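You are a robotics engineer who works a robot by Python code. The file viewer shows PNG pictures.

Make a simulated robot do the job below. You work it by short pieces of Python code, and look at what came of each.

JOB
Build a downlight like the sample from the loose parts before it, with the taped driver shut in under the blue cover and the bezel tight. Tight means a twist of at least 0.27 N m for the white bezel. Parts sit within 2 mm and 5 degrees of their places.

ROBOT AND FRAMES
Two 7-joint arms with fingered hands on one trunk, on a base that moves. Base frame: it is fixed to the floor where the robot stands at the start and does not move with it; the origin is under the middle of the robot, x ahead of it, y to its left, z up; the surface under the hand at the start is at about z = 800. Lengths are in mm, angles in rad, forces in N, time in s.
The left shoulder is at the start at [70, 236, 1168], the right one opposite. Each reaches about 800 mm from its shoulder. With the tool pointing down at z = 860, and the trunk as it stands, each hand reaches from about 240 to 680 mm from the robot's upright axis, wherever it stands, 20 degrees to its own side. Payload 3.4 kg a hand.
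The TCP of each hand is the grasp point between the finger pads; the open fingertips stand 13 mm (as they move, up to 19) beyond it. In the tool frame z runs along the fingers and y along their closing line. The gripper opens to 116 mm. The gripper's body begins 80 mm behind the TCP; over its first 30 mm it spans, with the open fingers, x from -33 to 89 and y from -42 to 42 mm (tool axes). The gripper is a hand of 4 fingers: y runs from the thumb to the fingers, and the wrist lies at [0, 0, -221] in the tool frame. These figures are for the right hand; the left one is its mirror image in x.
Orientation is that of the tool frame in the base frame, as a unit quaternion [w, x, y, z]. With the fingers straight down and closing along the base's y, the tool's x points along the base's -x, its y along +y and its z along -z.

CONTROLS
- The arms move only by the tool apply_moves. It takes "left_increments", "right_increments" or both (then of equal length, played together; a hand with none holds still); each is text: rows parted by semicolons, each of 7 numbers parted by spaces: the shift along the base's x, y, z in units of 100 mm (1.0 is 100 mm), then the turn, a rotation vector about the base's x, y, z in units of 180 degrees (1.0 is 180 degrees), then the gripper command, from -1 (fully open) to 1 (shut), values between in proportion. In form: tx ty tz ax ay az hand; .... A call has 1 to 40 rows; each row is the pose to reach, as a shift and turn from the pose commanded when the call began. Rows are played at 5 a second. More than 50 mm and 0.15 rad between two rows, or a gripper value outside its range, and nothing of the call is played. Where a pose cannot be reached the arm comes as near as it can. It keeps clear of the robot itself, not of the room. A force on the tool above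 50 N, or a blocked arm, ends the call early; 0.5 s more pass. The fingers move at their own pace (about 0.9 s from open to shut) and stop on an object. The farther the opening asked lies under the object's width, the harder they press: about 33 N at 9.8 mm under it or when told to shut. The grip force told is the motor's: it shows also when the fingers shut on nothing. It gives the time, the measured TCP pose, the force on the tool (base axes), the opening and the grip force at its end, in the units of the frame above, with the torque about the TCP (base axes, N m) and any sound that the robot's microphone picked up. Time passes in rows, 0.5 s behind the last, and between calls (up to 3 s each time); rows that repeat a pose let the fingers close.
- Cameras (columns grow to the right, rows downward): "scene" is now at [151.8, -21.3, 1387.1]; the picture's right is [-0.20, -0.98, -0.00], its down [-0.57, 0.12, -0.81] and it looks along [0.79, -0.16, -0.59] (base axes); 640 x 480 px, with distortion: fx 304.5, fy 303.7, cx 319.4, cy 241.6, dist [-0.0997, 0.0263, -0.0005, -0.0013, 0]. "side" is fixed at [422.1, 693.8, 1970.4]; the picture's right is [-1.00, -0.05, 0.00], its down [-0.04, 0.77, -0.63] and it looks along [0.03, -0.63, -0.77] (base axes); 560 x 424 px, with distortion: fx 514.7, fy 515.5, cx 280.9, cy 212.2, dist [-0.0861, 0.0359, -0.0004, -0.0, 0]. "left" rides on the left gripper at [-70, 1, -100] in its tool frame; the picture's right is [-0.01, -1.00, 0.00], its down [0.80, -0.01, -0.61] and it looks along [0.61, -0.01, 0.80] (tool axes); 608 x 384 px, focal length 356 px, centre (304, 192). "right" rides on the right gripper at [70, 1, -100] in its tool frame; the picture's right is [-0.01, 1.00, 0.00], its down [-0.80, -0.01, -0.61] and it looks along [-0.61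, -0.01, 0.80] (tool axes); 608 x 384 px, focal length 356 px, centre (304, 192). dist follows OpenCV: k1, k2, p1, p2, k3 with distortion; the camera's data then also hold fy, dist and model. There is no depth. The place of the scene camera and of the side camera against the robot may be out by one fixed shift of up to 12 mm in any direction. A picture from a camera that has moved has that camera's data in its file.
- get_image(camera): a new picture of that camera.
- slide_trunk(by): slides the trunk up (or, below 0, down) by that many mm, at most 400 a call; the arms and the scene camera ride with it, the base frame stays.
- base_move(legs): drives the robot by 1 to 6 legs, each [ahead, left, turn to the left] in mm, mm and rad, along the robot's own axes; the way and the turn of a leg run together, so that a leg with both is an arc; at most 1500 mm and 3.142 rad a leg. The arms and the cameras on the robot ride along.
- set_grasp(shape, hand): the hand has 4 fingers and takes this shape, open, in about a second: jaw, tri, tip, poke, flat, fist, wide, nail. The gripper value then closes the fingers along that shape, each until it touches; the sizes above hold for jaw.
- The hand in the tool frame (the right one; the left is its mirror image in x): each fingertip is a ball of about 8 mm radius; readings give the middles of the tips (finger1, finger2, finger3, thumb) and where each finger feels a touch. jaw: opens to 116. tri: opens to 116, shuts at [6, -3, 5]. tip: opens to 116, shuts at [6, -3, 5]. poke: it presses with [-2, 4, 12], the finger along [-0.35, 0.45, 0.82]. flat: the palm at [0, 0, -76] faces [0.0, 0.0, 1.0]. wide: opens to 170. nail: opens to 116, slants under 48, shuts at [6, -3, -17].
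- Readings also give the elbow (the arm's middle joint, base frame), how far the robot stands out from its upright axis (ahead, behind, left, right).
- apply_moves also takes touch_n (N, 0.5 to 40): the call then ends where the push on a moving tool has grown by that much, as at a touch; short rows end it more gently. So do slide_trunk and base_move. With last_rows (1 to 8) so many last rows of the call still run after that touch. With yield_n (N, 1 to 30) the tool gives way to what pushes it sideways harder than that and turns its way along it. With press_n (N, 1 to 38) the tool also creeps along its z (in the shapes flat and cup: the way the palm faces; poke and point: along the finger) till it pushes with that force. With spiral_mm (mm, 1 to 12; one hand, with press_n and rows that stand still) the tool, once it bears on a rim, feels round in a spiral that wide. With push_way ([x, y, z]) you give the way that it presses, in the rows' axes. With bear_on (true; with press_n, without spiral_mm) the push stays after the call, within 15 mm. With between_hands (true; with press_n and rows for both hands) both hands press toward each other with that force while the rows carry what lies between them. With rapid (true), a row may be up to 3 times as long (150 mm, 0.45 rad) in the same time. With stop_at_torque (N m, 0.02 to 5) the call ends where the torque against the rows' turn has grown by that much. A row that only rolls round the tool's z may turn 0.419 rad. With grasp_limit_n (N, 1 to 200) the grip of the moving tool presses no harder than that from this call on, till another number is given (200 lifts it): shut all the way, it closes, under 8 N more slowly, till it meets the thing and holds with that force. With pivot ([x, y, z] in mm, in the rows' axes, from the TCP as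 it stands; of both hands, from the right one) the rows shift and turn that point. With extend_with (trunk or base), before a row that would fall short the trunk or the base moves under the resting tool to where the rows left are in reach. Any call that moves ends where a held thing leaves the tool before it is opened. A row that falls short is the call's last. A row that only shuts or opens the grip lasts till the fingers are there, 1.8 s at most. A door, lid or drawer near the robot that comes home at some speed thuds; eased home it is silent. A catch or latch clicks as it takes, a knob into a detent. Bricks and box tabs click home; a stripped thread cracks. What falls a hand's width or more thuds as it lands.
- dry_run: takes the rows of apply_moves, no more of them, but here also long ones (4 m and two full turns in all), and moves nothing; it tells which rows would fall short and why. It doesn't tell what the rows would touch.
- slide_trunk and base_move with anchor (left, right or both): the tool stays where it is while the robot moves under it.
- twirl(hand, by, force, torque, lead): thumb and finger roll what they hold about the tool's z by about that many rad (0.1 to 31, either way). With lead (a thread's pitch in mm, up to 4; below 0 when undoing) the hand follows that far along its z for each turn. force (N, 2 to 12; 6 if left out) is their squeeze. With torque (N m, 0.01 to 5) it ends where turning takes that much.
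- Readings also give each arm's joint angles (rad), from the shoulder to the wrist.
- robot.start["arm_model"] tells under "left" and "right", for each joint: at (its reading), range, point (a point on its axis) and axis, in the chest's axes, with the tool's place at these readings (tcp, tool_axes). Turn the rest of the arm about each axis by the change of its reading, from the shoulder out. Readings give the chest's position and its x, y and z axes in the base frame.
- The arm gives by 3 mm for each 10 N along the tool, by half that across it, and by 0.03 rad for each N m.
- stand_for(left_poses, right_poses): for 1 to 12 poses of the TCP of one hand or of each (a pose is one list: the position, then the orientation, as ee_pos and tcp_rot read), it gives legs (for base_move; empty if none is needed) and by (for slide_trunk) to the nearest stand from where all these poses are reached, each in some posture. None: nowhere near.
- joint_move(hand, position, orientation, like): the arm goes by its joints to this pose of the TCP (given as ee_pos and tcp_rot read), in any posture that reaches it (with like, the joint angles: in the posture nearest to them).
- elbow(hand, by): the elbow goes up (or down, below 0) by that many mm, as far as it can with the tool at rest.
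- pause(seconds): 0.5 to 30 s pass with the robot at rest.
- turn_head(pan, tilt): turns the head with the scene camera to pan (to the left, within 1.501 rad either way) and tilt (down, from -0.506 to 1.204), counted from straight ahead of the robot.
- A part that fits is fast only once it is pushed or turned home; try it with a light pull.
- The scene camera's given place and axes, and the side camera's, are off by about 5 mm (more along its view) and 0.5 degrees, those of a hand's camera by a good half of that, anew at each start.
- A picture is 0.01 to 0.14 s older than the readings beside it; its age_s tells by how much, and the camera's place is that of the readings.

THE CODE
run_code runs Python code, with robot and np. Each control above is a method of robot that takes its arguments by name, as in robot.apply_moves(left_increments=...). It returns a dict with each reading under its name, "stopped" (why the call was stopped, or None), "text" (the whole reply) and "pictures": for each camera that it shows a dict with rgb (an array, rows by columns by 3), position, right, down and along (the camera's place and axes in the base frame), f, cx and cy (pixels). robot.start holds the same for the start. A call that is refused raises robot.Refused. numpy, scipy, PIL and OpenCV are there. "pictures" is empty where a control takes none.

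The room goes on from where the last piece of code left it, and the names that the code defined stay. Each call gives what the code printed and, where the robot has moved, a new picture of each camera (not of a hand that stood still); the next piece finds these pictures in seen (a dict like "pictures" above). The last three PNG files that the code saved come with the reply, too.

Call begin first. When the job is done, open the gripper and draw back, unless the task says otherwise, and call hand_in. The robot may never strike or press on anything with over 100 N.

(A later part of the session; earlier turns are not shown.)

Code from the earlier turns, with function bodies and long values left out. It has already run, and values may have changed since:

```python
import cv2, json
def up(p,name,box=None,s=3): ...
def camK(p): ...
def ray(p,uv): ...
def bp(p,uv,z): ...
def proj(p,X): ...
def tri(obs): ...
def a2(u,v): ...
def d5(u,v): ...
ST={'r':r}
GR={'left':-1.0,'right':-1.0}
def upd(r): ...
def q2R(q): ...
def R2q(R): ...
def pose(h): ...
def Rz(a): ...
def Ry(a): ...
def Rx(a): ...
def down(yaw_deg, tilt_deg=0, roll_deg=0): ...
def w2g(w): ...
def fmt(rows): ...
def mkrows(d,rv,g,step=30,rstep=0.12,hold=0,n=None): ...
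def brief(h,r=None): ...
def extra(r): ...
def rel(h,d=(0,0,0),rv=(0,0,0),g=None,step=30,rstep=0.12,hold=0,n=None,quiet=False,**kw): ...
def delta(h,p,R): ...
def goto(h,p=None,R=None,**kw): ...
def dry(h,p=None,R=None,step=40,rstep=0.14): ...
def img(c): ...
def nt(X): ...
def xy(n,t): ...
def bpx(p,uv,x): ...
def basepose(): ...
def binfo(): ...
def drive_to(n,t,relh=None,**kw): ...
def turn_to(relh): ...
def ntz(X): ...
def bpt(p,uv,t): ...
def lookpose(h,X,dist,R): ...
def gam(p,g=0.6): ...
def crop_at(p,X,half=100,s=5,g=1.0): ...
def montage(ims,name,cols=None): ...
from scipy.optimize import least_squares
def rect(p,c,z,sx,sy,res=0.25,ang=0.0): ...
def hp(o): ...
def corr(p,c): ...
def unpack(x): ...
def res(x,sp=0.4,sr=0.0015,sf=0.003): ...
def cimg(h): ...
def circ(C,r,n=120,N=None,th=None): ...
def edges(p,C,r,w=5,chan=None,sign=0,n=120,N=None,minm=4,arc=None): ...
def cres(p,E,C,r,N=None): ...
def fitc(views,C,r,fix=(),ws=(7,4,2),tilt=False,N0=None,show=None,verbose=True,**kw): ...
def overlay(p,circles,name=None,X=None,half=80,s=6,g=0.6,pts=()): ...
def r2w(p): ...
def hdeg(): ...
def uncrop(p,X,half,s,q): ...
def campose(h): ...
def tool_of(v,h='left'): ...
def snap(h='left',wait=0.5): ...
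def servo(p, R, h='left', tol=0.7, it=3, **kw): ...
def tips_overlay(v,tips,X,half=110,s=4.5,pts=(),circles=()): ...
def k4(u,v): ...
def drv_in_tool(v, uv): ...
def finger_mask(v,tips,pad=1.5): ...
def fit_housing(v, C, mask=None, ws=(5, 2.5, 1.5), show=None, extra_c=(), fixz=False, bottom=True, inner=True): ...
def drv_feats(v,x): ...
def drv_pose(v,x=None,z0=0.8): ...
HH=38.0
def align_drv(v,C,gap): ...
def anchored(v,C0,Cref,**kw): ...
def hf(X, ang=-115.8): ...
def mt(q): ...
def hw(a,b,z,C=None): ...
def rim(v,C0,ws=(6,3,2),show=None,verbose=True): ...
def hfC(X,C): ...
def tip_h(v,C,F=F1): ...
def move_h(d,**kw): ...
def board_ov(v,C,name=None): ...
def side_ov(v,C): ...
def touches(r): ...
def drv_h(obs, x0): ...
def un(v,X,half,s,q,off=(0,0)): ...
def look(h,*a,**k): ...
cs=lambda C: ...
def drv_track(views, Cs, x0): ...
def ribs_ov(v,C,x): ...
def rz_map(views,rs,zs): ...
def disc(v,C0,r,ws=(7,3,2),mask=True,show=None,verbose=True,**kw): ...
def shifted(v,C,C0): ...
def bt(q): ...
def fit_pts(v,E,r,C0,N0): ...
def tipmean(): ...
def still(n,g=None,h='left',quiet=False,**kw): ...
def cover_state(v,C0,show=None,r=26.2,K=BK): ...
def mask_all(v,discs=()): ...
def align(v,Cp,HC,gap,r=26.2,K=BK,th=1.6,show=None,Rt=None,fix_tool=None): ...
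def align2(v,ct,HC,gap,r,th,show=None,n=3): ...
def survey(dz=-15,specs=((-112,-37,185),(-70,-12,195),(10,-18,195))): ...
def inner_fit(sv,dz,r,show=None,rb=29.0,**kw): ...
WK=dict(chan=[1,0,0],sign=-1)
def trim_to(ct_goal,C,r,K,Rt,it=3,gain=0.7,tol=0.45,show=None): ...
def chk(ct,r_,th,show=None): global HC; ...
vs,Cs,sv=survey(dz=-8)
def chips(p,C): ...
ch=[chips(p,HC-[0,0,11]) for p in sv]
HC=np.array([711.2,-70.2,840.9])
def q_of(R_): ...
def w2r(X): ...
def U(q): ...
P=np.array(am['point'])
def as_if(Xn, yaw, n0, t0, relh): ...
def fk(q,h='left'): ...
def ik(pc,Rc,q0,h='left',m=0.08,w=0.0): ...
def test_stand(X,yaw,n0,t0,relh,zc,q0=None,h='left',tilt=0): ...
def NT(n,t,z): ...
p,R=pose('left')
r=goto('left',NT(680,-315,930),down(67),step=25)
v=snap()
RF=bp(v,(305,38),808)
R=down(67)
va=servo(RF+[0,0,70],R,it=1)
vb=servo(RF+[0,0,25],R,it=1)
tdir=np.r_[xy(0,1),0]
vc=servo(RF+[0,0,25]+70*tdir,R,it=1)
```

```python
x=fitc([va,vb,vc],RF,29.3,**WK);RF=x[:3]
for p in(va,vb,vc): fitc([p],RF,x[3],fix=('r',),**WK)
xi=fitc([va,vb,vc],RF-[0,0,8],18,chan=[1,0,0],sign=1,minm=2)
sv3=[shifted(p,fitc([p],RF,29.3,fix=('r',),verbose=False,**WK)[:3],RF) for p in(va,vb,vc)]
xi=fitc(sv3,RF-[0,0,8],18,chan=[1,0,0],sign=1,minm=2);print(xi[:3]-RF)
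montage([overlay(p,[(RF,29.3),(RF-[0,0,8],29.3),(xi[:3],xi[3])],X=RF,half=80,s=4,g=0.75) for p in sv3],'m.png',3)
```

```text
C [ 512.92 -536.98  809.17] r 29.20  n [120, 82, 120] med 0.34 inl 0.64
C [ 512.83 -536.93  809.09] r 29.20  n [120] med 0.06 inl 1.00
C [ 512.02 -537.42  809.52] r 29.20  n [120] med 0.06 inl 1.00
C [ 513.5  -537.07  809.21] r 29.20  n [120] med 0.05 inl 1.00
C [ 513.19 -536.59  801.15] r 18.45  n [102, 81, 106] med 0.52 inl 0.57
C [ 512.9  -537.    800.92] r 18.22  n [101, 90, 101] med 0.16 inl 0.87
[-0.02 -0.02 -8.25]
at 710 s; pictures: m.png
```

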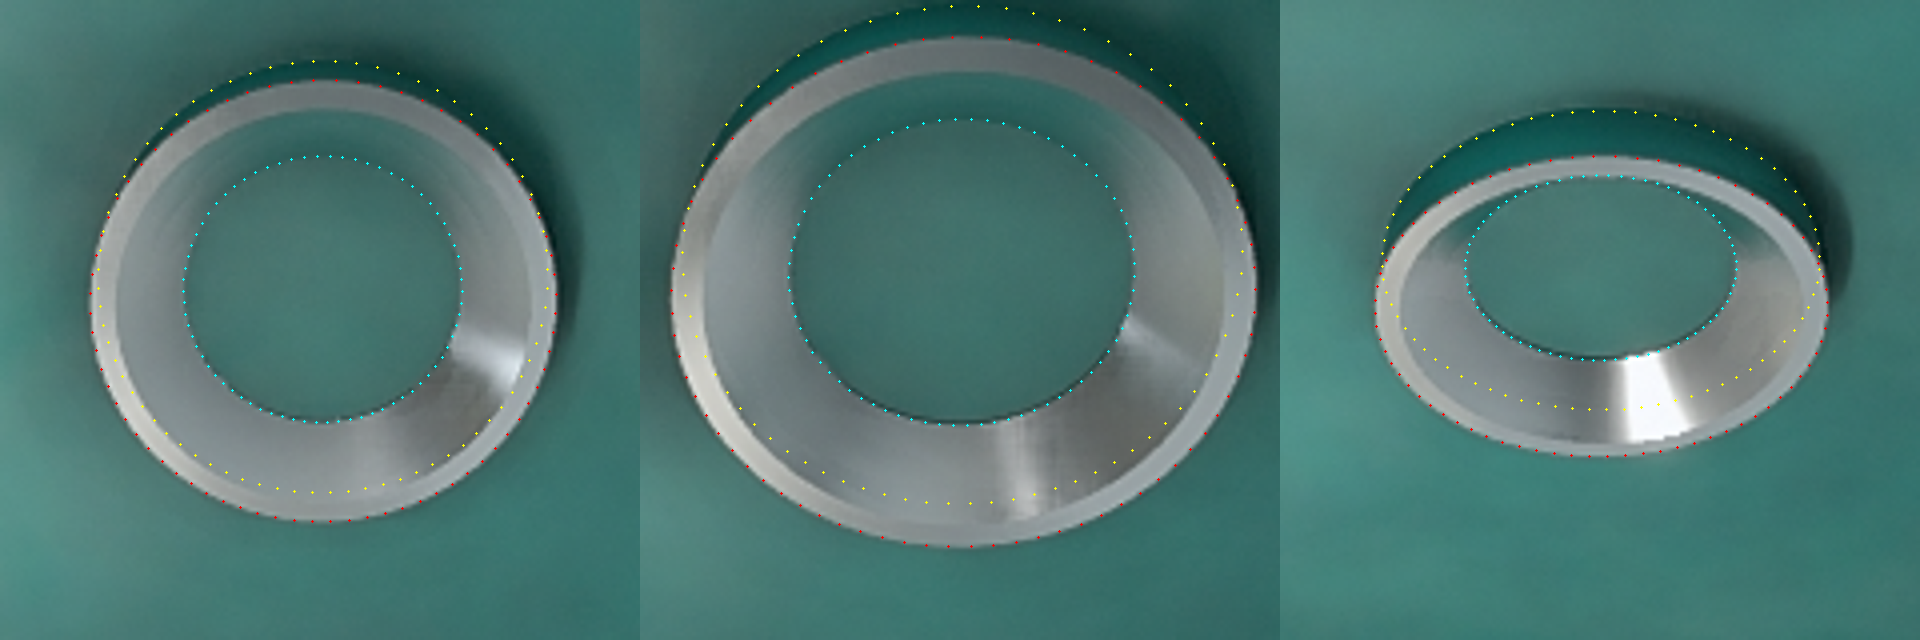

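```python
r=goto('left',RF+[0,0,25],R,quiet=True)
still(4,g=w2g(52),quiet=True)
v,RF=trim_to([0,0,5],RF,29.25,WK,R,it=1)
v,RF=trim_to([0,0,-5.0],RF,29.25,WK,R,it=4,show='a.png',gain=0.5)
r=still(3,g=w2g(47.5),grasp_limit_n=5)
v=snap();RF=cover_state(v,RF,r=29.25,K=WK)
up(v,'b.png',s=2)
```

```text
disc in tool [ 2.85  0.4  26.68] world [ 511.65 -538.27  807.94] rv [-0.06  0.44  0.26]
 disc in tool [0.01 0.13 4.49] world [ 513.46 -537.5   808.18] rv [ 0.08 -0.15 -0.26]
 disc in tool [0.07 0.1  4.52] world [ 513.46 -537.56  808.25] rv [ 0.08 -0.15 -0.26]
 disc in tool [ 0.05 -0.35 -5.06] world [ 512.4  -537.97  808.99] rv [-0.08 -0.25  0.33]
left pos [ 512.6 -537.2  804.2] yaw 66.9 z [-0.004, 0.002, -1.0] F [-0.2, 0.0, 0.6] T [-0.01, 0.01, 0.0] w 47.0 gf 0.0 elb [522.5, -266.4, 1164.6] q [1.613, 1.326, -2.171, 1.129, -1.295, 1.073, 1.29] stop None
  > left_mean force: [-0.08, 0.04, -0.12]
  > right_mean force: [0.04, -0.09, 0.18]
  > left joints allow a turn about the tool's z of: [4.189, -1.745]
C [ 512.55 -537.82  808.97] r 29.25 ('N', [0.0, -0.001]) n [73] med 0.04 inl 1.00
  in tool [-0.15 -0.44 -5.04] tilt deg [0.08 0.22] tips [ 28. -14.] w 47.0 gf 0.0 []
at 719 s; pictures: scene, left, side, a.png, b.png
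```

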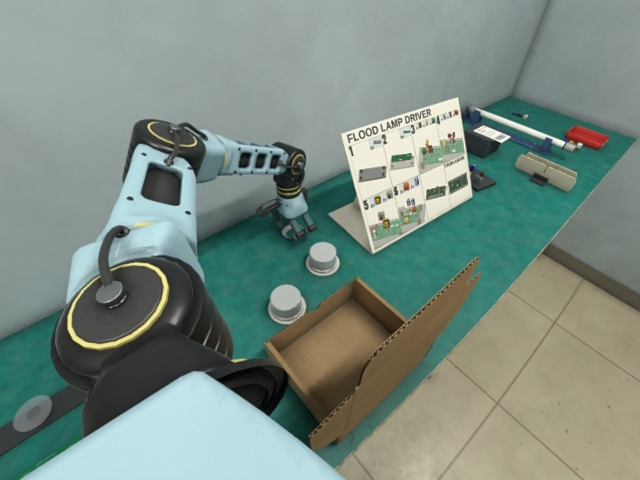

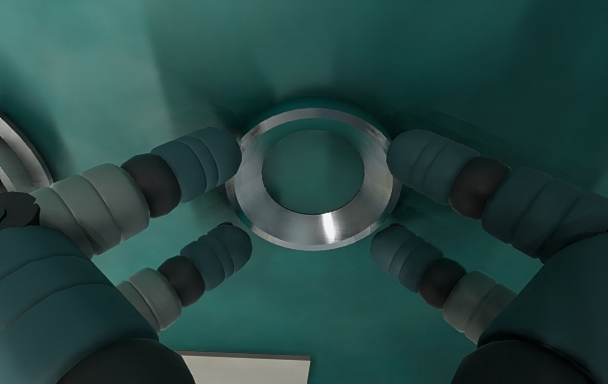

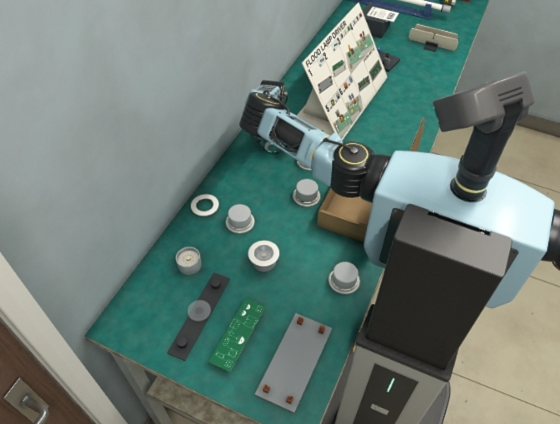

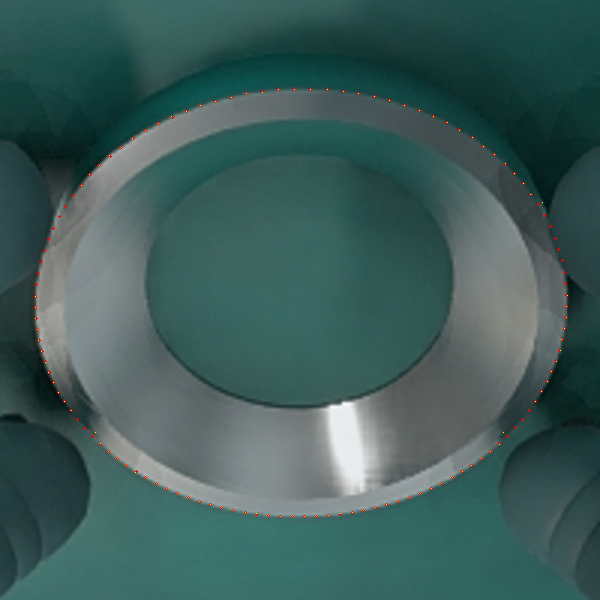

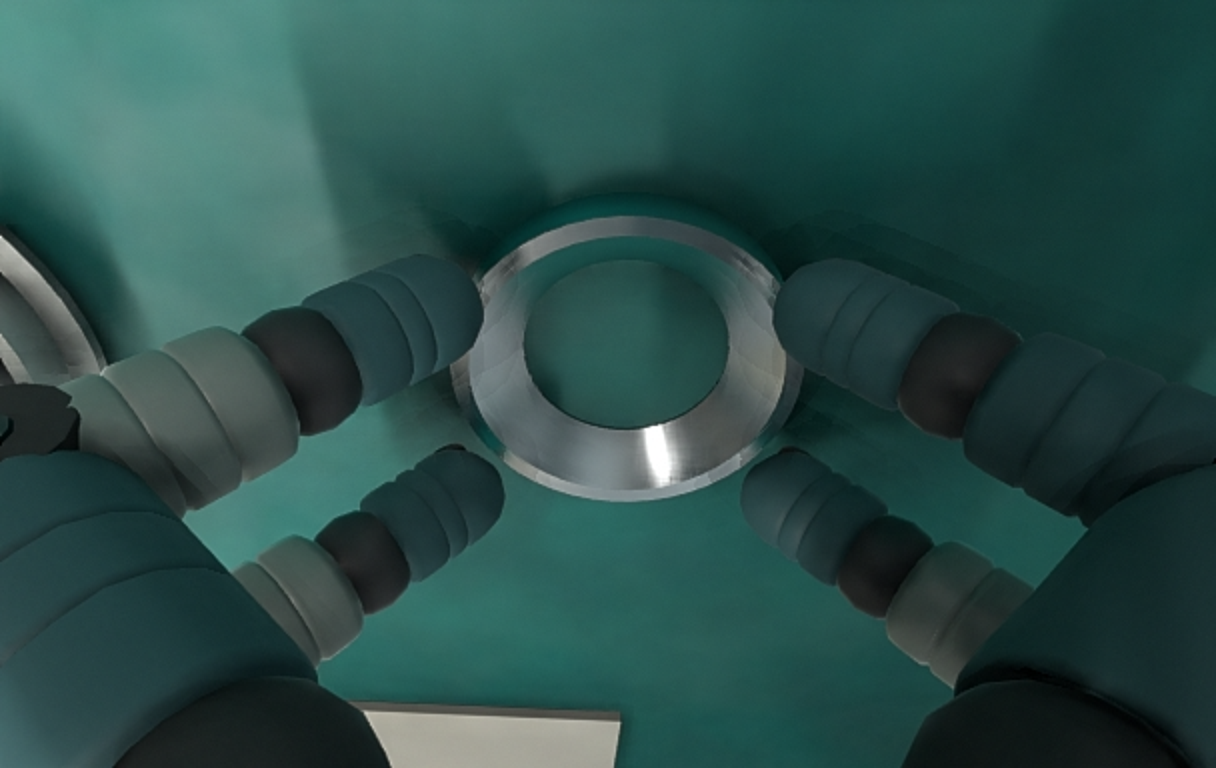

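```python
r=rel('left',(0,0,-4.5),step=0.5,touch_n=1.0)
v=snap();RF=cover_state(v,RF,r=29.25,K=WK)
for w in (43,39):
    r=still(5,g=w2g(w),grasp_limit_n=5,press_n=2.5)
    v=snap();RF=cover_state(v,RF,r=29.25,K=WK)
up(v,'b.png',s=2)
```

```text
left pos [ 512.8 -538.9  801.3] yaw 66.9 z [-0.004, 0.002, -1.0] F [0.5, -0.1, 0.0] T [0.05, 0.0, -0.03] w 46.9 gf 0.0 elb [521.5, -265.4, 1164.4] q [1.6, 1.316, -2.171, 1.115, -1.285, 1.065, 1.283] stop stopped in row 9 (left hand): the force on the tool changed by as much as was asked; the commanded pose now lies on the row's line, as far along as the tool got
  > left_touch: [[-17.6, 24.2, -7.6], -, -, [-16.8, -24.4, -8.5]]
  > left joints allow a turn about the tool's z of: [4.189, -1.745]
  > stopped in row 9 (left hand): the force on the tool changed by as much as was asked; the commanded pose now lies on the row's line, as far along as the tool got
C [ 512.51 -537.75  808.75] r 29.25 ('N', [-0.001, -0.001]) n [77] med 0.06 inl 1.00
  in tool [-0.99 -0.12 -7.84] tilt deg [0.06 0.26] tips [ 28.6 -13.6] w 48.0 gf 0.0 ['left_touch: [[-17.1, 24.1, -7.9], -, -, [-16.4, -24.1, -7.8]]']
left pos [ 513.8 -537.5  800.7] yaw 66.9 z [-0.004, 0.002, -1.0] F [0.4, 0.1, 2.1] T [-0.02, -0.01, -0.01] w 40.9 gf 0.6 elb [521.5, -265.4, 1164.4] q [1.597, 1.314, -2.171, 1.114, -1.283, 1.065, 1.281] stop None
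  > left_mean force: [-0.32, -0.41, 2.4]
  > left_touch: [[-16.3, 24.1, -8.2], -, [16.3, -24.1, -8.6], [-17.1, -24.1, -8.6]]
  > right_mean force: [-0.02, -0.14, -0.07]
  > left joints allow a turn about the tool's z of: [4.189, -1.745]
C [ 511.91 -538.    808.61] r 29.25 ('N', [0.001, 0.0]) n [64] med 0.07 inl 1.00
  in tool [-0.69 -0.02 -8.53] tilt deg [0.05 0.2 ] tips [ 26.5 -15.6] w 40.6 gf 0.7 ['left_touch: [[-16.4, 24.6, -8.3], -, [15.7, -24.7, -8.8], [-17.2, -22.9, -9.2]]']
left pos [ 513.4 -537.6  800.7] yaw 66.9 z [-0.004, 0.002, -1.0] F [0.6, 0.3, 2.6] T [0.02, -0.05, 0.02] w 40.4 gf 4.6 elb [521.5, -265.4, 1164.4] q [1.597, 1.314, -2.171, 1.114, -1.281, 1.063, 1.283] stop None
  > left_mean force: [0.77, 0.61, 2.52]
  > left_touch: [[-14.2, 25.0, -6.8], [14.1, 25.1, -6.4], [14.7, -25.2, -7.1], [-15.2, -25.3, -7.4]]
  > right_mean force: [-0.13, -0.03, -0.01]
  > left joints allow a turn about the tool's z of: [4.189, -1.745]
C [ 511.79 -538.03  808.57] r 29.25 ('N', [0.0, 0.0]) n [65] med 0.07 inl 0.97
  in tool [-0.71 -0.2  -8.49] tilt deg [0.04 0.23] tips [ 25.9 -15.9] w 40.4 gf 4.8 ['left_touch: [[-14.0, 24.8, -6.6], [13.8, 24.7, -6.8], [14.4, -25.1, -6.5], [-15.4, -24.4, -7.3]]']
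at 726 s; pictures: scene, left, side, b.png
```

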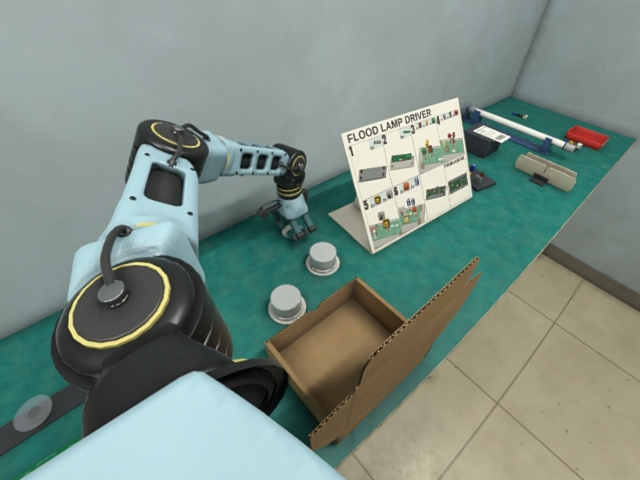

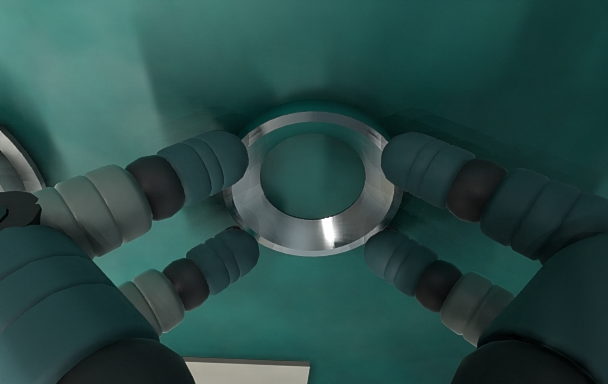

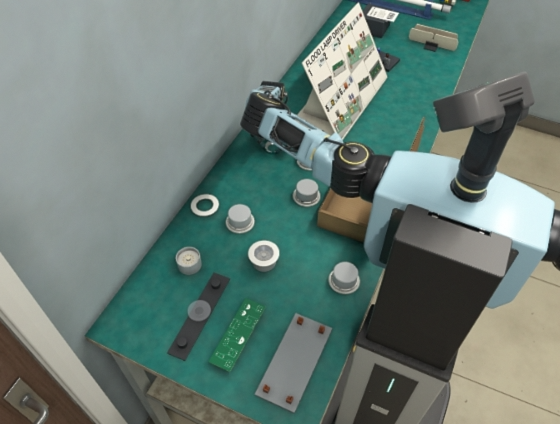

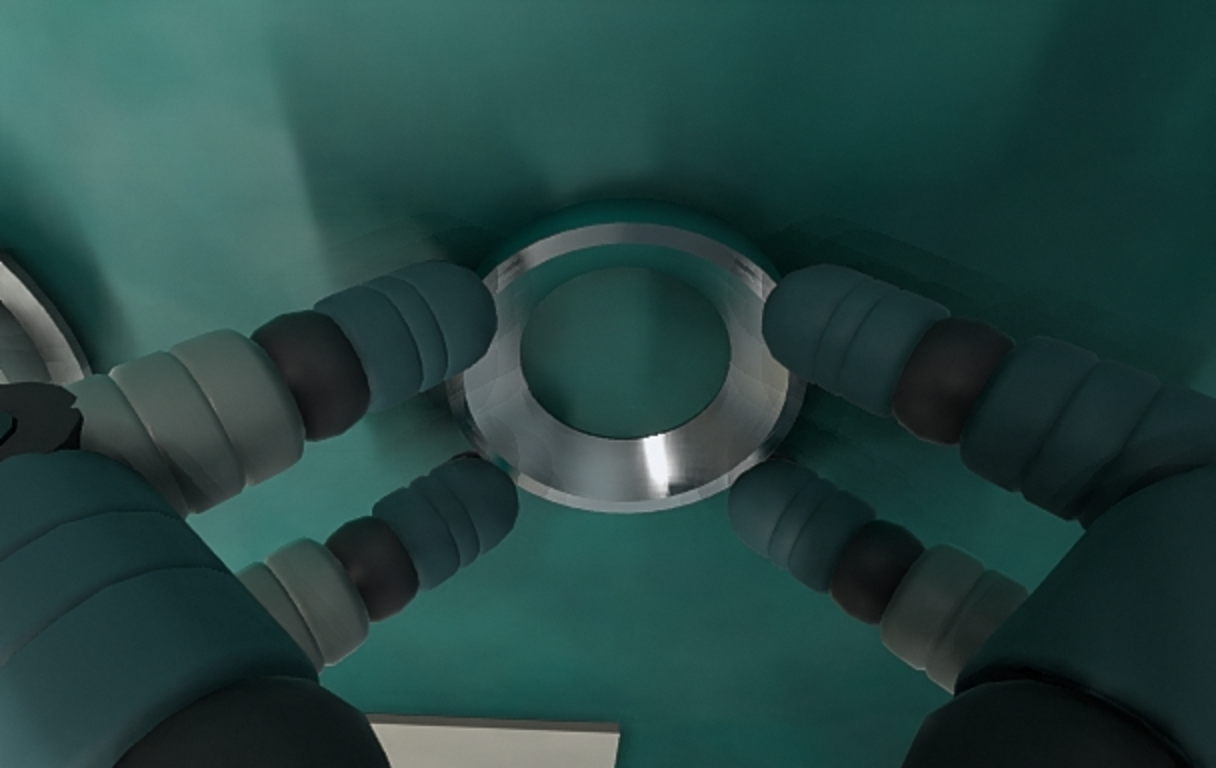

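```python
r=rel('left',(0,0,8),step=2,hold=2)
v=snap();RF=cover_state(v,RF+[0,0,7],r=29.25,K=WK)
upd(robot.pause(seconds=2));v=snap();RF=cover_state(v,RF,r=29.25,K=WK)
ctR=v['R'].T@(RF-v['p'])
p,R_=pose('left')
for yaw in (67,110,20):
    rows=[];P1=NT(680,-200,890);P2=np.r_[HC[:2],890];P3=HC-[0,0,6]
    def seg(A,B,a0,a1,n):
        for k in range(1,n+1):
            f=k/n;rows.append(list((A+(B-A)*f-p)/100)+[0,0,(a0+(a1-a0)*f)/180,GR['left']])
    seg(p,P1,0,0,5);seg(P1,P2,0,yaw-67,14);seg(P2,P3,yaw-67,yaw-67,3)
    print(yaw,robot.dry_run(left_increments=fmt(rows))['text'])
```

```text
left pos [ 512.5 -539.3  808.7] yaw 66.9 z [-0.004, 0.002, -1.0] F [0.5, 0.0, -0.1] T [-0.02, 0.02, -0.01] w 40.3 gf 4.7 elb [520.1, -262.8, 1170.8] q [1.621, 1.33, -2.164, 1.134, -1.306, 1.087, 1.295] stop None
  > left_mean force: [-0.01, -0.08, -0.02]
  > left_touch: [[-13.8, 24.5, -6.4], [13.8, 25.1, -6.7], [13.5, -25.3, -7.4], [-14.7, -25.8, -6.8]]
  > right_mean force: [-0.17, 0.33, 0.36]
  > left joints allow a turn about the tool's z of: [4.189, -1.745]
C [ 511.23 -538.32  816.88] r 29.25 ('N', [0.002, 0.002]) n [56] med 0.07 inl 0.98
  in tool [-0.71 -0.19 -8.45] tilt deg [-0.15  0.11] tips [ 25.9 -15.9] w 40.3 gf 4.5 ['left_touch: [[-14.2, 25.2, -6.8], [14.8, 24.7, -6.3], [13.7, -25.4, -7.1], [-14.7, -24.6, -7.3]]']
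C [ 511.2  -538.41  816.63] r 29.25 ('N', [0.003, 0.005]) n [58] med 0.07 inl 0.97
  in tool [-0.62 -0.21 -8.3 ] tilt deg [-0.29  0.15] tips [ 25.9 -15.9] w 40.3 gf 4.3 ['left_touch: [[-14.4, 24.4, -6.9], [14.5, 25.2, -7.5], [14.0, -24.9, -7.0], [-13.6, -24.7, -7.4]]']
67 every row is in reach
left fingertips at the last pose, as now bent (base frame): [[695.0, -41.0, 849.0], [680.0, -76.0, 850.0], [728.0, -96.0, 849.0], [743.0, -61.0, 850.0]]
110 every row is in reach
left fingertips at the last pose, as now bent (base frame): [[681.0, -60.0, 849.0], [694.0, -95.0, 850.0], [742.0, -78.0, 849.0], [730.0, -42.0, 850.0]]
20 every row is in reach
left fingertips at the last pose, as now bent (base frame): [[720.0, -38.0, 849.0], [685.0, -51.0, 850.0], [702.0, -100.0, 849.0], [738.0, -87.0, 850.0]]
at 730 s; pictures: scene, left, side
```

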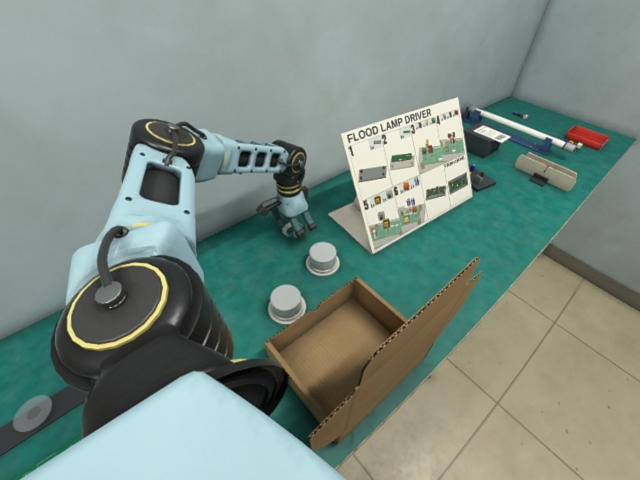

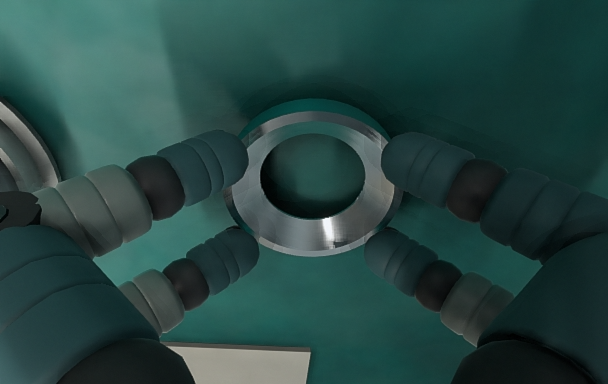

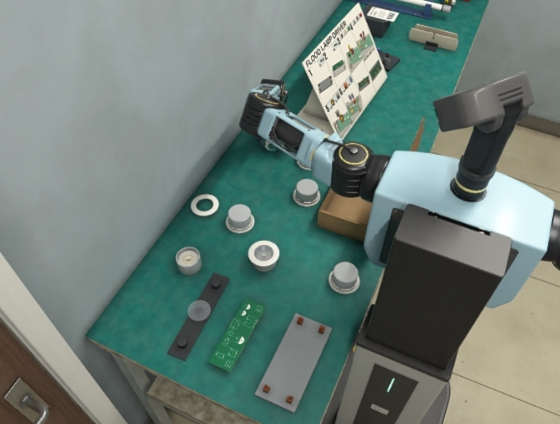

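```python
for k in range(4):
    v=snap(wait=2);RF=cover_state(v,RF,r=29.25,K=WK);print(ST['r']['clock'])
```

```text
C [ 511.21 -538.45  816.58] r 29.25 ('N', [0.003, 0.006]) n [58] med 0.07 inl 0.97
  in tool [-0.59 -0.23 -8.25] tilt deg [-0.35  0.18] tips [ 25.9 -15.9] w 40.3 gf 5.1 ['left_touch: [[-13.0, 23.9, -6.4], [14.4, 25.5, -7.3], [13.7, -25.6, -7.3], [-14.1, -25.2, -7.2]]']
732.4
C [ 511.21 -538.38  816.69] r 29.25 ('N', [0.003, 0.004]) n [58] med 0.06 inl 0.97
  in tool [-0.65 -0.21 -8.35] tilt deg [-0.25  0.14] tips [ 25.9 -15.9] w 40.3 gf 4.0 ['left_touch: [[-14.2, 25.8, -6.9], [13.7, 24.9, -7.4], [13.8, -26.0, -7.4], [-14.1, -24.8, -7.8]]']
734.4
C [ 511.22 -538.42  816.63] r 29.25 ('N', [0.003, 0.005]) n [59] med 0.07 inl 0.95
  in tool [-0.62 -0.22 -8.3 ] tilt deg [-0.3   0.14] tips [ 25.9 -15.9] w 40.3 gf 4.3 ['left_touch: [[-14.3, 24.9, -6.4], [13.9, 25.0, -6.2], [14.4, -24.6, -7.3], [-14.3, -25.0, -6.6]]']
736.4
C [ 511.22 -538.33  816.76] r 29.25 ('N', [0.003, 0.003]) n [56] med 0.06 inl 0.98
  in tool [-0.7  -0.2  -8.43] tilt deg [-0.18  0.09] tips [ 25.9 -15.9] w 40.3 gf 4.3 ['left_touch: [[-14.2, 24.7, -6.6], [14.3, 25.2, -6.8], [13.6, -24.7, -7.0], [-13.9, -24.8, -6.8]]']
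738.4
at 738 s; pictures: scene, side
```

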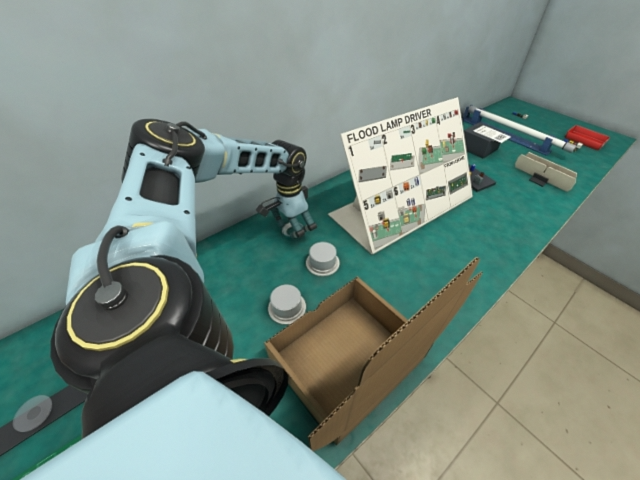

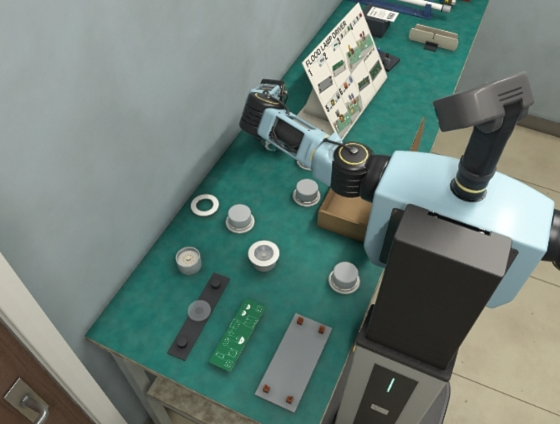

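```python
r=rel('left',(0,0,70),step=10,quiet=True)
r=goto('left',NT(685,-60,880),R,step=14)
r=goto('left',NT(685,165,880),R,step=14)
print(nt(r['left_elbow'][:2]),touches(r))
v=snap();cover_state(v,v['p']+v['R']@ctR,r=29.25,K=WK)
overlay(v,[(HC,32)],'a.png',X=HC,half=120,s=4)
```

```text
left pos [ 608.9 -317.3  880.1] yaw 66.8 z [0.002, 0.004, -1.0] F [0.6, -0.8, -0.4] T [0.0, -0.01, 0.03] w 40.3 gf 4.4 elb [574.8, -16.4, 1133.2] q [1.787, 2.327, -1.873, 1.895, -1.761, 1.487, 1.161] stop None
  > left_touch: [[-13.3, 25.3, -7.0], [13.8, 25.0, -8.1], [14.5, -25.1, -7.0], [-13.5, -24.8, -6.8]]
  > left joints allow a turn about the tool's z of: [4.189, -2.094]
left pos [ 697.4 -108.3  879.8] yaw 67.2 z [-0.001, -0.003, -1.0] F [-0.4, -0.6, 0.0] T [0.0, 0.02, -0.01] w 39.1 gf 1.6 elb [527.3, -18.0, 1337.5] q [0.651, 2.557, -2.023, 1.869, -0.679, 0.597, 0.185] stop None
  > left_touch: [[-14.3, 25.5, -6.9], [13.6, 25.0, -7.1], [14.5, -25.0, -6.4], [-13.2, -25.4, -6.6]]
  > left joints allow a turn about the tool's z of: [3.142, -4.014]
[494.37 184.3 ] ['left_touch: [[-14.3, 25.5, -6.9], [13.6, 25.0, -7.1], [14.5, -25.0, -6.4], [-13.2, -25.4, -6.6]]']
C [ 697.43 -107.4   887.47] r 29.25 ('N', [0.03, 0.007]) n [58] med 0.25 inl 0.78
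  in tool [-0.65  0.21 -7.98] tilt deg [-1.06 -1.43] tips [ 25.7 -16. ] w 39.2 gf 3.1 ['left_touch: [[-14.1, 24.7, -6.9], [14.9, 25.1, -7.0], [14.4, -24.8, -7.2], [-14.2, -24.8, -7.8]]']
at 750 s; pictures: scene, left, side, a.png
```

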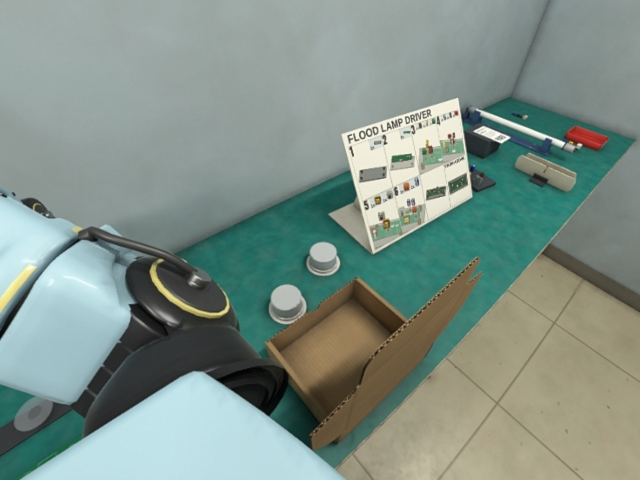

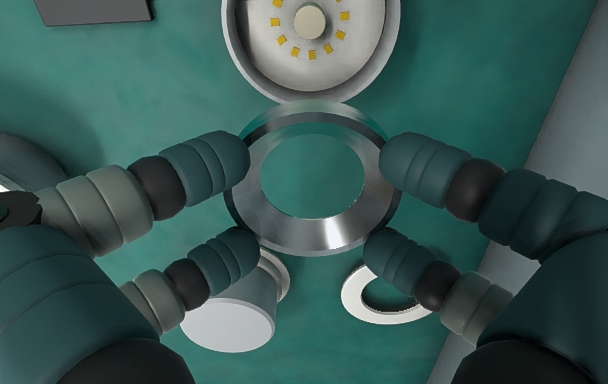

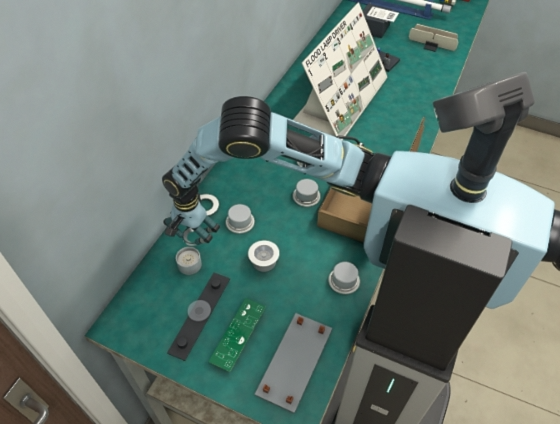

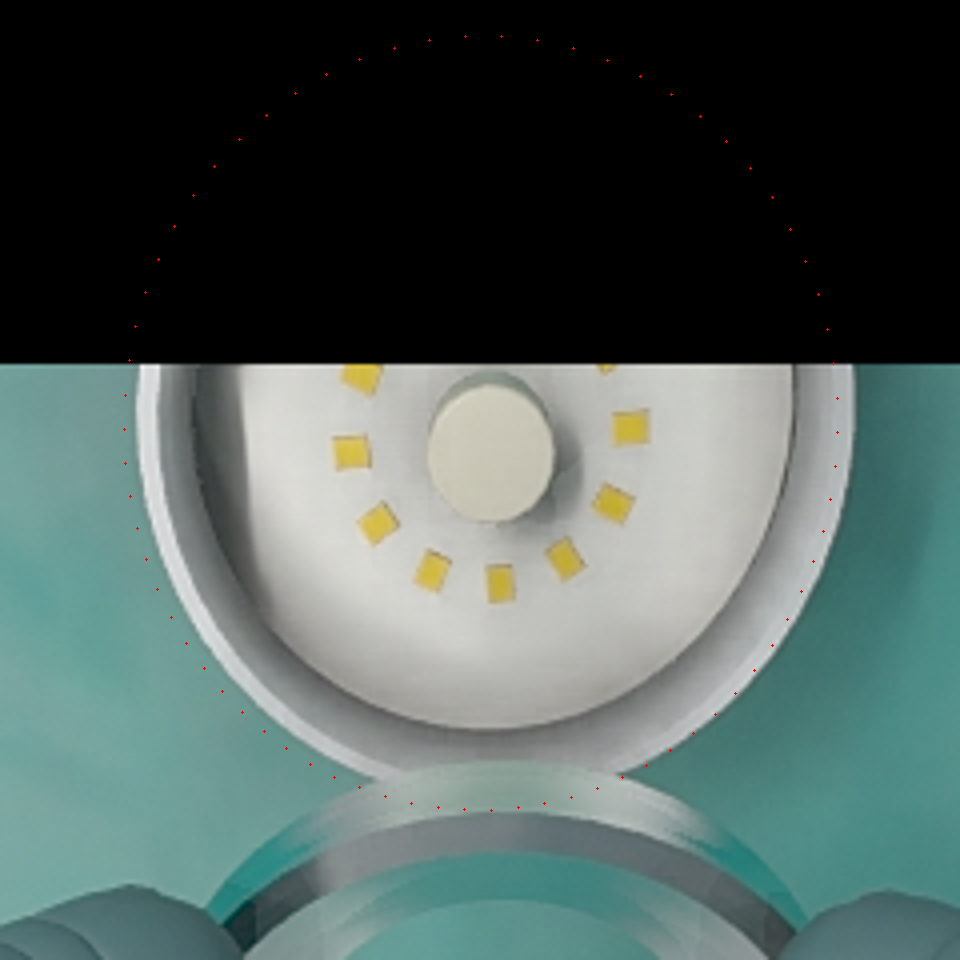

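```python
Cp=v['p']+v['R']@ctR
M=mask_all(v,[(Cp,29.25,9)])
C=fit_housing(v,HC+v['R']@np.array([-2,-1.3,0]),M,ws=(5,3,1.5),inner=False,bottom=False,fixz=True)
HC=C.copy()
r=goto('left',HC+[0,0,26]-R@ctR,R,step=8,hold=2)
v=snap();Cp=v['p']+v['R']@ctR
M=mask_all(v,[(Cp,29.25,9)])
C=fit_housing(v,HC,M,ws=(4,2,1.5),show='a.png',extra_c=[(Cp,29.25),(Cp-[0,0,8.7],29.25),(Cp-[0,0,8.25],18.2)]);print(v['R'].T@(C-Cp))
ch_=chips(v,HC-[0,0,11]);print(ch_)
```

```text
housing [712.83 -69.61 840.9 ] [76] med 0.04 inl 1.00
left pos [710.5 -68.9 858.4] yaw 67.2 z [-0.001, -0.003, -1.0] F [0.4, -0.5, 0.9] T [-0.01, 0.01, -0.02] w 39.3 gf 1.8 elb [537.5, -26.6, 1324.1] q [0.66, 2.494, -2.176, 1.789, -0.469, 0.536, -0.077] stop None
  > left_mean force: [0.04, 0.31, -0.32]
  > left_touch: [[-14.1, 25.0, -7.4], [14.1, 25.4, -7.4], [14.1, -25.5, -6.6], [-13.2, -25.3, -6.4]]
  > right_mean force: [-0.11, -0.23, -0.08]
  > left joints allow a turn about the tool's z of: [2.967, -4.189]
housing [710.74 -70.51 839.1 ] [0, 64, 50] med 0.16 inl 0.90
[ 1.14 -1.72 26.98]
[[281.86 144.68]
 [343.3  153.83]
 [287.59 157.72]
 [331.86 164.57]
 [300.42 166.7 ]
 [316.36 169.28]]
at 752 s; pictures: scene, left, side, a.png
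```

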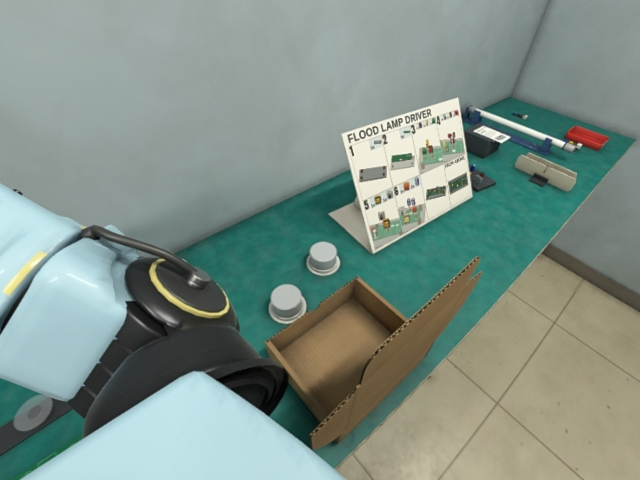

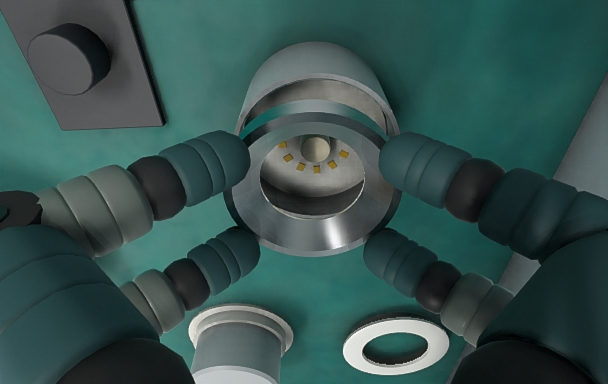

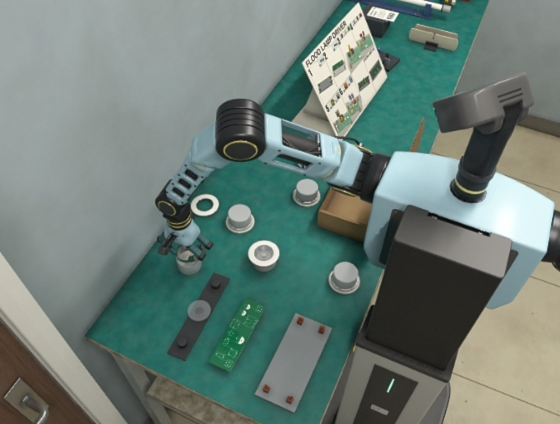

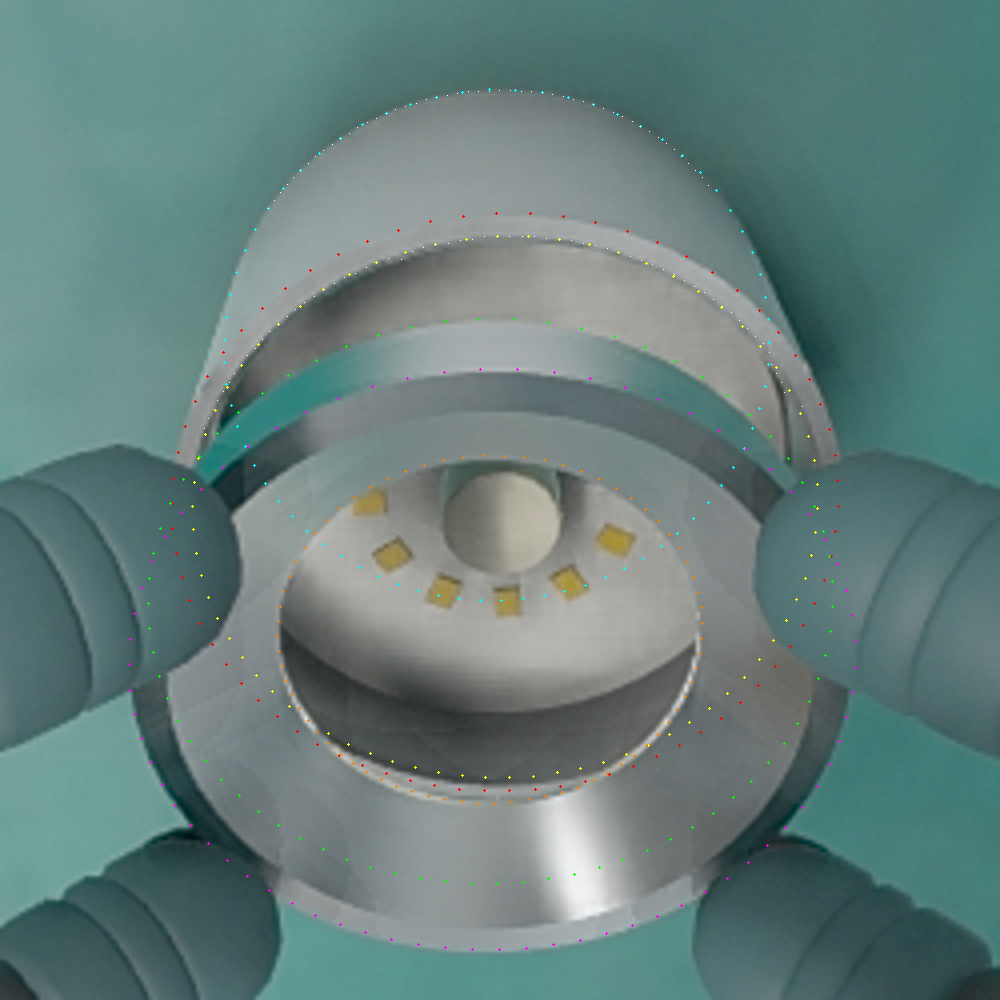

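```python
CH=P if False else None
P0=bp(sv[0],ch[0],840.7-10.5);HCs=np.array([711.2,-70.2,840.7])
HCs=sv[0]['position']-(vs[0]['position']-Cs[0])
CH=[]
for X in P0:
    obs=[]
    for p,c in zip(sv,ch):
        u=proj(p,X);k=np.argmin(np.linalg.norm(c-u,axis=1));obs.append((p,c[k]))
    CH.append(tri(obs)[0]-HCs)
CH=np.array(CH);rch=np.hypot(*(CH[:,:2]-CH[:,:2].mean(0)).T).mean();print(CH.mean(0),rch)
def fit_h2(v,C,M,show=None,extra_c=(),far=True):
    C=np.array(C,float);cam=v['position']
    def near(th):
        d=cam[:2]-C[:2];return (np.cos(th)*d[0]+np.sin(th)*d[1])/np.linalg.norm(d)
    def ok(U): return M[int(np.clip(U[1],0,383)),int(np.clip(U[0],0,607))]==0
    specs=[(0,32.0,dict(chan=[1,-0.5,0],sign=-1,arc=lambda th,U:ok(U) and near(th)<0.3)),
           (0,30.05,dict(chan=[0.33,0.33,0.33],sign=1,arc=lambda th,U:ok(U) and (near(th)>0.4 or(far and near(th)<-0.7)))),
           (-HH,32.0,dict(chan=[1,-0.3,0],sign=-1,arc=lambda th,U:ok(U) and near(th)>0.65))]
    cc=chips(v,C-[0,0,11]);Md=cv2.dilate(M,np.ones((9,9),np.uint8));cc=np.array([c for c in cc if Md[int(c[1]),int(c[0])]==0]).reshape(-1,2)
    for w in (4,2.5,1.5):
        Es=[edges(v,C+[0,0,dz],r,w,minm=1.5,n=180,**kw) for dz,r,kw in specs]
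        def f(x):
            o=[cres(v,E,x+[0,0,dz],r) for (dz,r,kw),E in zip(specs,Es) if len(E)>2]
            if len(cc):
                U=proj(v,x+CH);k=np.argmin(np.linalg.norm(U[None]-cc[:,None],axis=2),1);o.append(np.tile((U[k]-cc).ravel(),4))
            return np.concatenate(o)
        s=least_squares(f,C,loss='cauchy',f_scale=0.4);C=s.x
    print('housing',C,[len(E) for E in Es],len(cc),'med %.2f inl %.2f'%(np.median(np.abs(s.fun)),np.mean(np.abs(s.fun)<0.7)))
    if show: overlay(v,[(C+[0,0,dz],r) for dz,r,kw in specs]+list(extra_c),show,X=C-[0,0,8],half=125,s=4,pts=C+CH)
    return C
def ring_mask(v,Cp):
    M=mask_all(v,[(Cp,29.25,9)]);H=np.zeros_like(M)
    cv2.fillConvexPoly(H,cv2.convexHull(np.round(proj(v,circ(Cp-[0,0,8.25],17.4,60))).astype(np.int32)),1);M[H>0]=0
    return M
def chkR(show=None):
    global HC
    v=snap();Cp=v['p']+v['R']@ctR
    HC=fit_h2(v,HC,ring_mask(v,Cp),show,[(Cp,29.25)]);o=v['R'].T@(HC-Cp)
    print('  housing minus part (tool):',o,'tilt',v['R'][:,2],ST['r']['left_wrist_force'],ST['r']['left_grasp_force']);return v,o
HC=C+[0,0,1.5]
v,o=chkR('a.png')
r=rel('left',v['R']@(o-[0,0,12.5]),step=4,hold=2,quiet=True)
v,o=chkR('b.png')
```

```text
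[  0.12  -0.02 -10.86] 13.48113130977029
housing [710.71 -70.01 840.91] [9, 94, 50] 5 med 0.24 inl 0.85
  housing minus part (tool): [ 0.66 -1.6  25.16] tilt [ 0.  0. -1.] [0.0, -0.3, -0.3] 1.7
housing [711.83 -70.43 840.85] [0, 57, 50] 4 med 0.29 inl 0.76
  housing minus part (tool): [-0.19  0.8  14.24] tilt [ 0. -0. -1.] [-0.1, 0.5, -0.1] 1.5
at 755 s; pictures: scene, left, side, a.png, b.png
```

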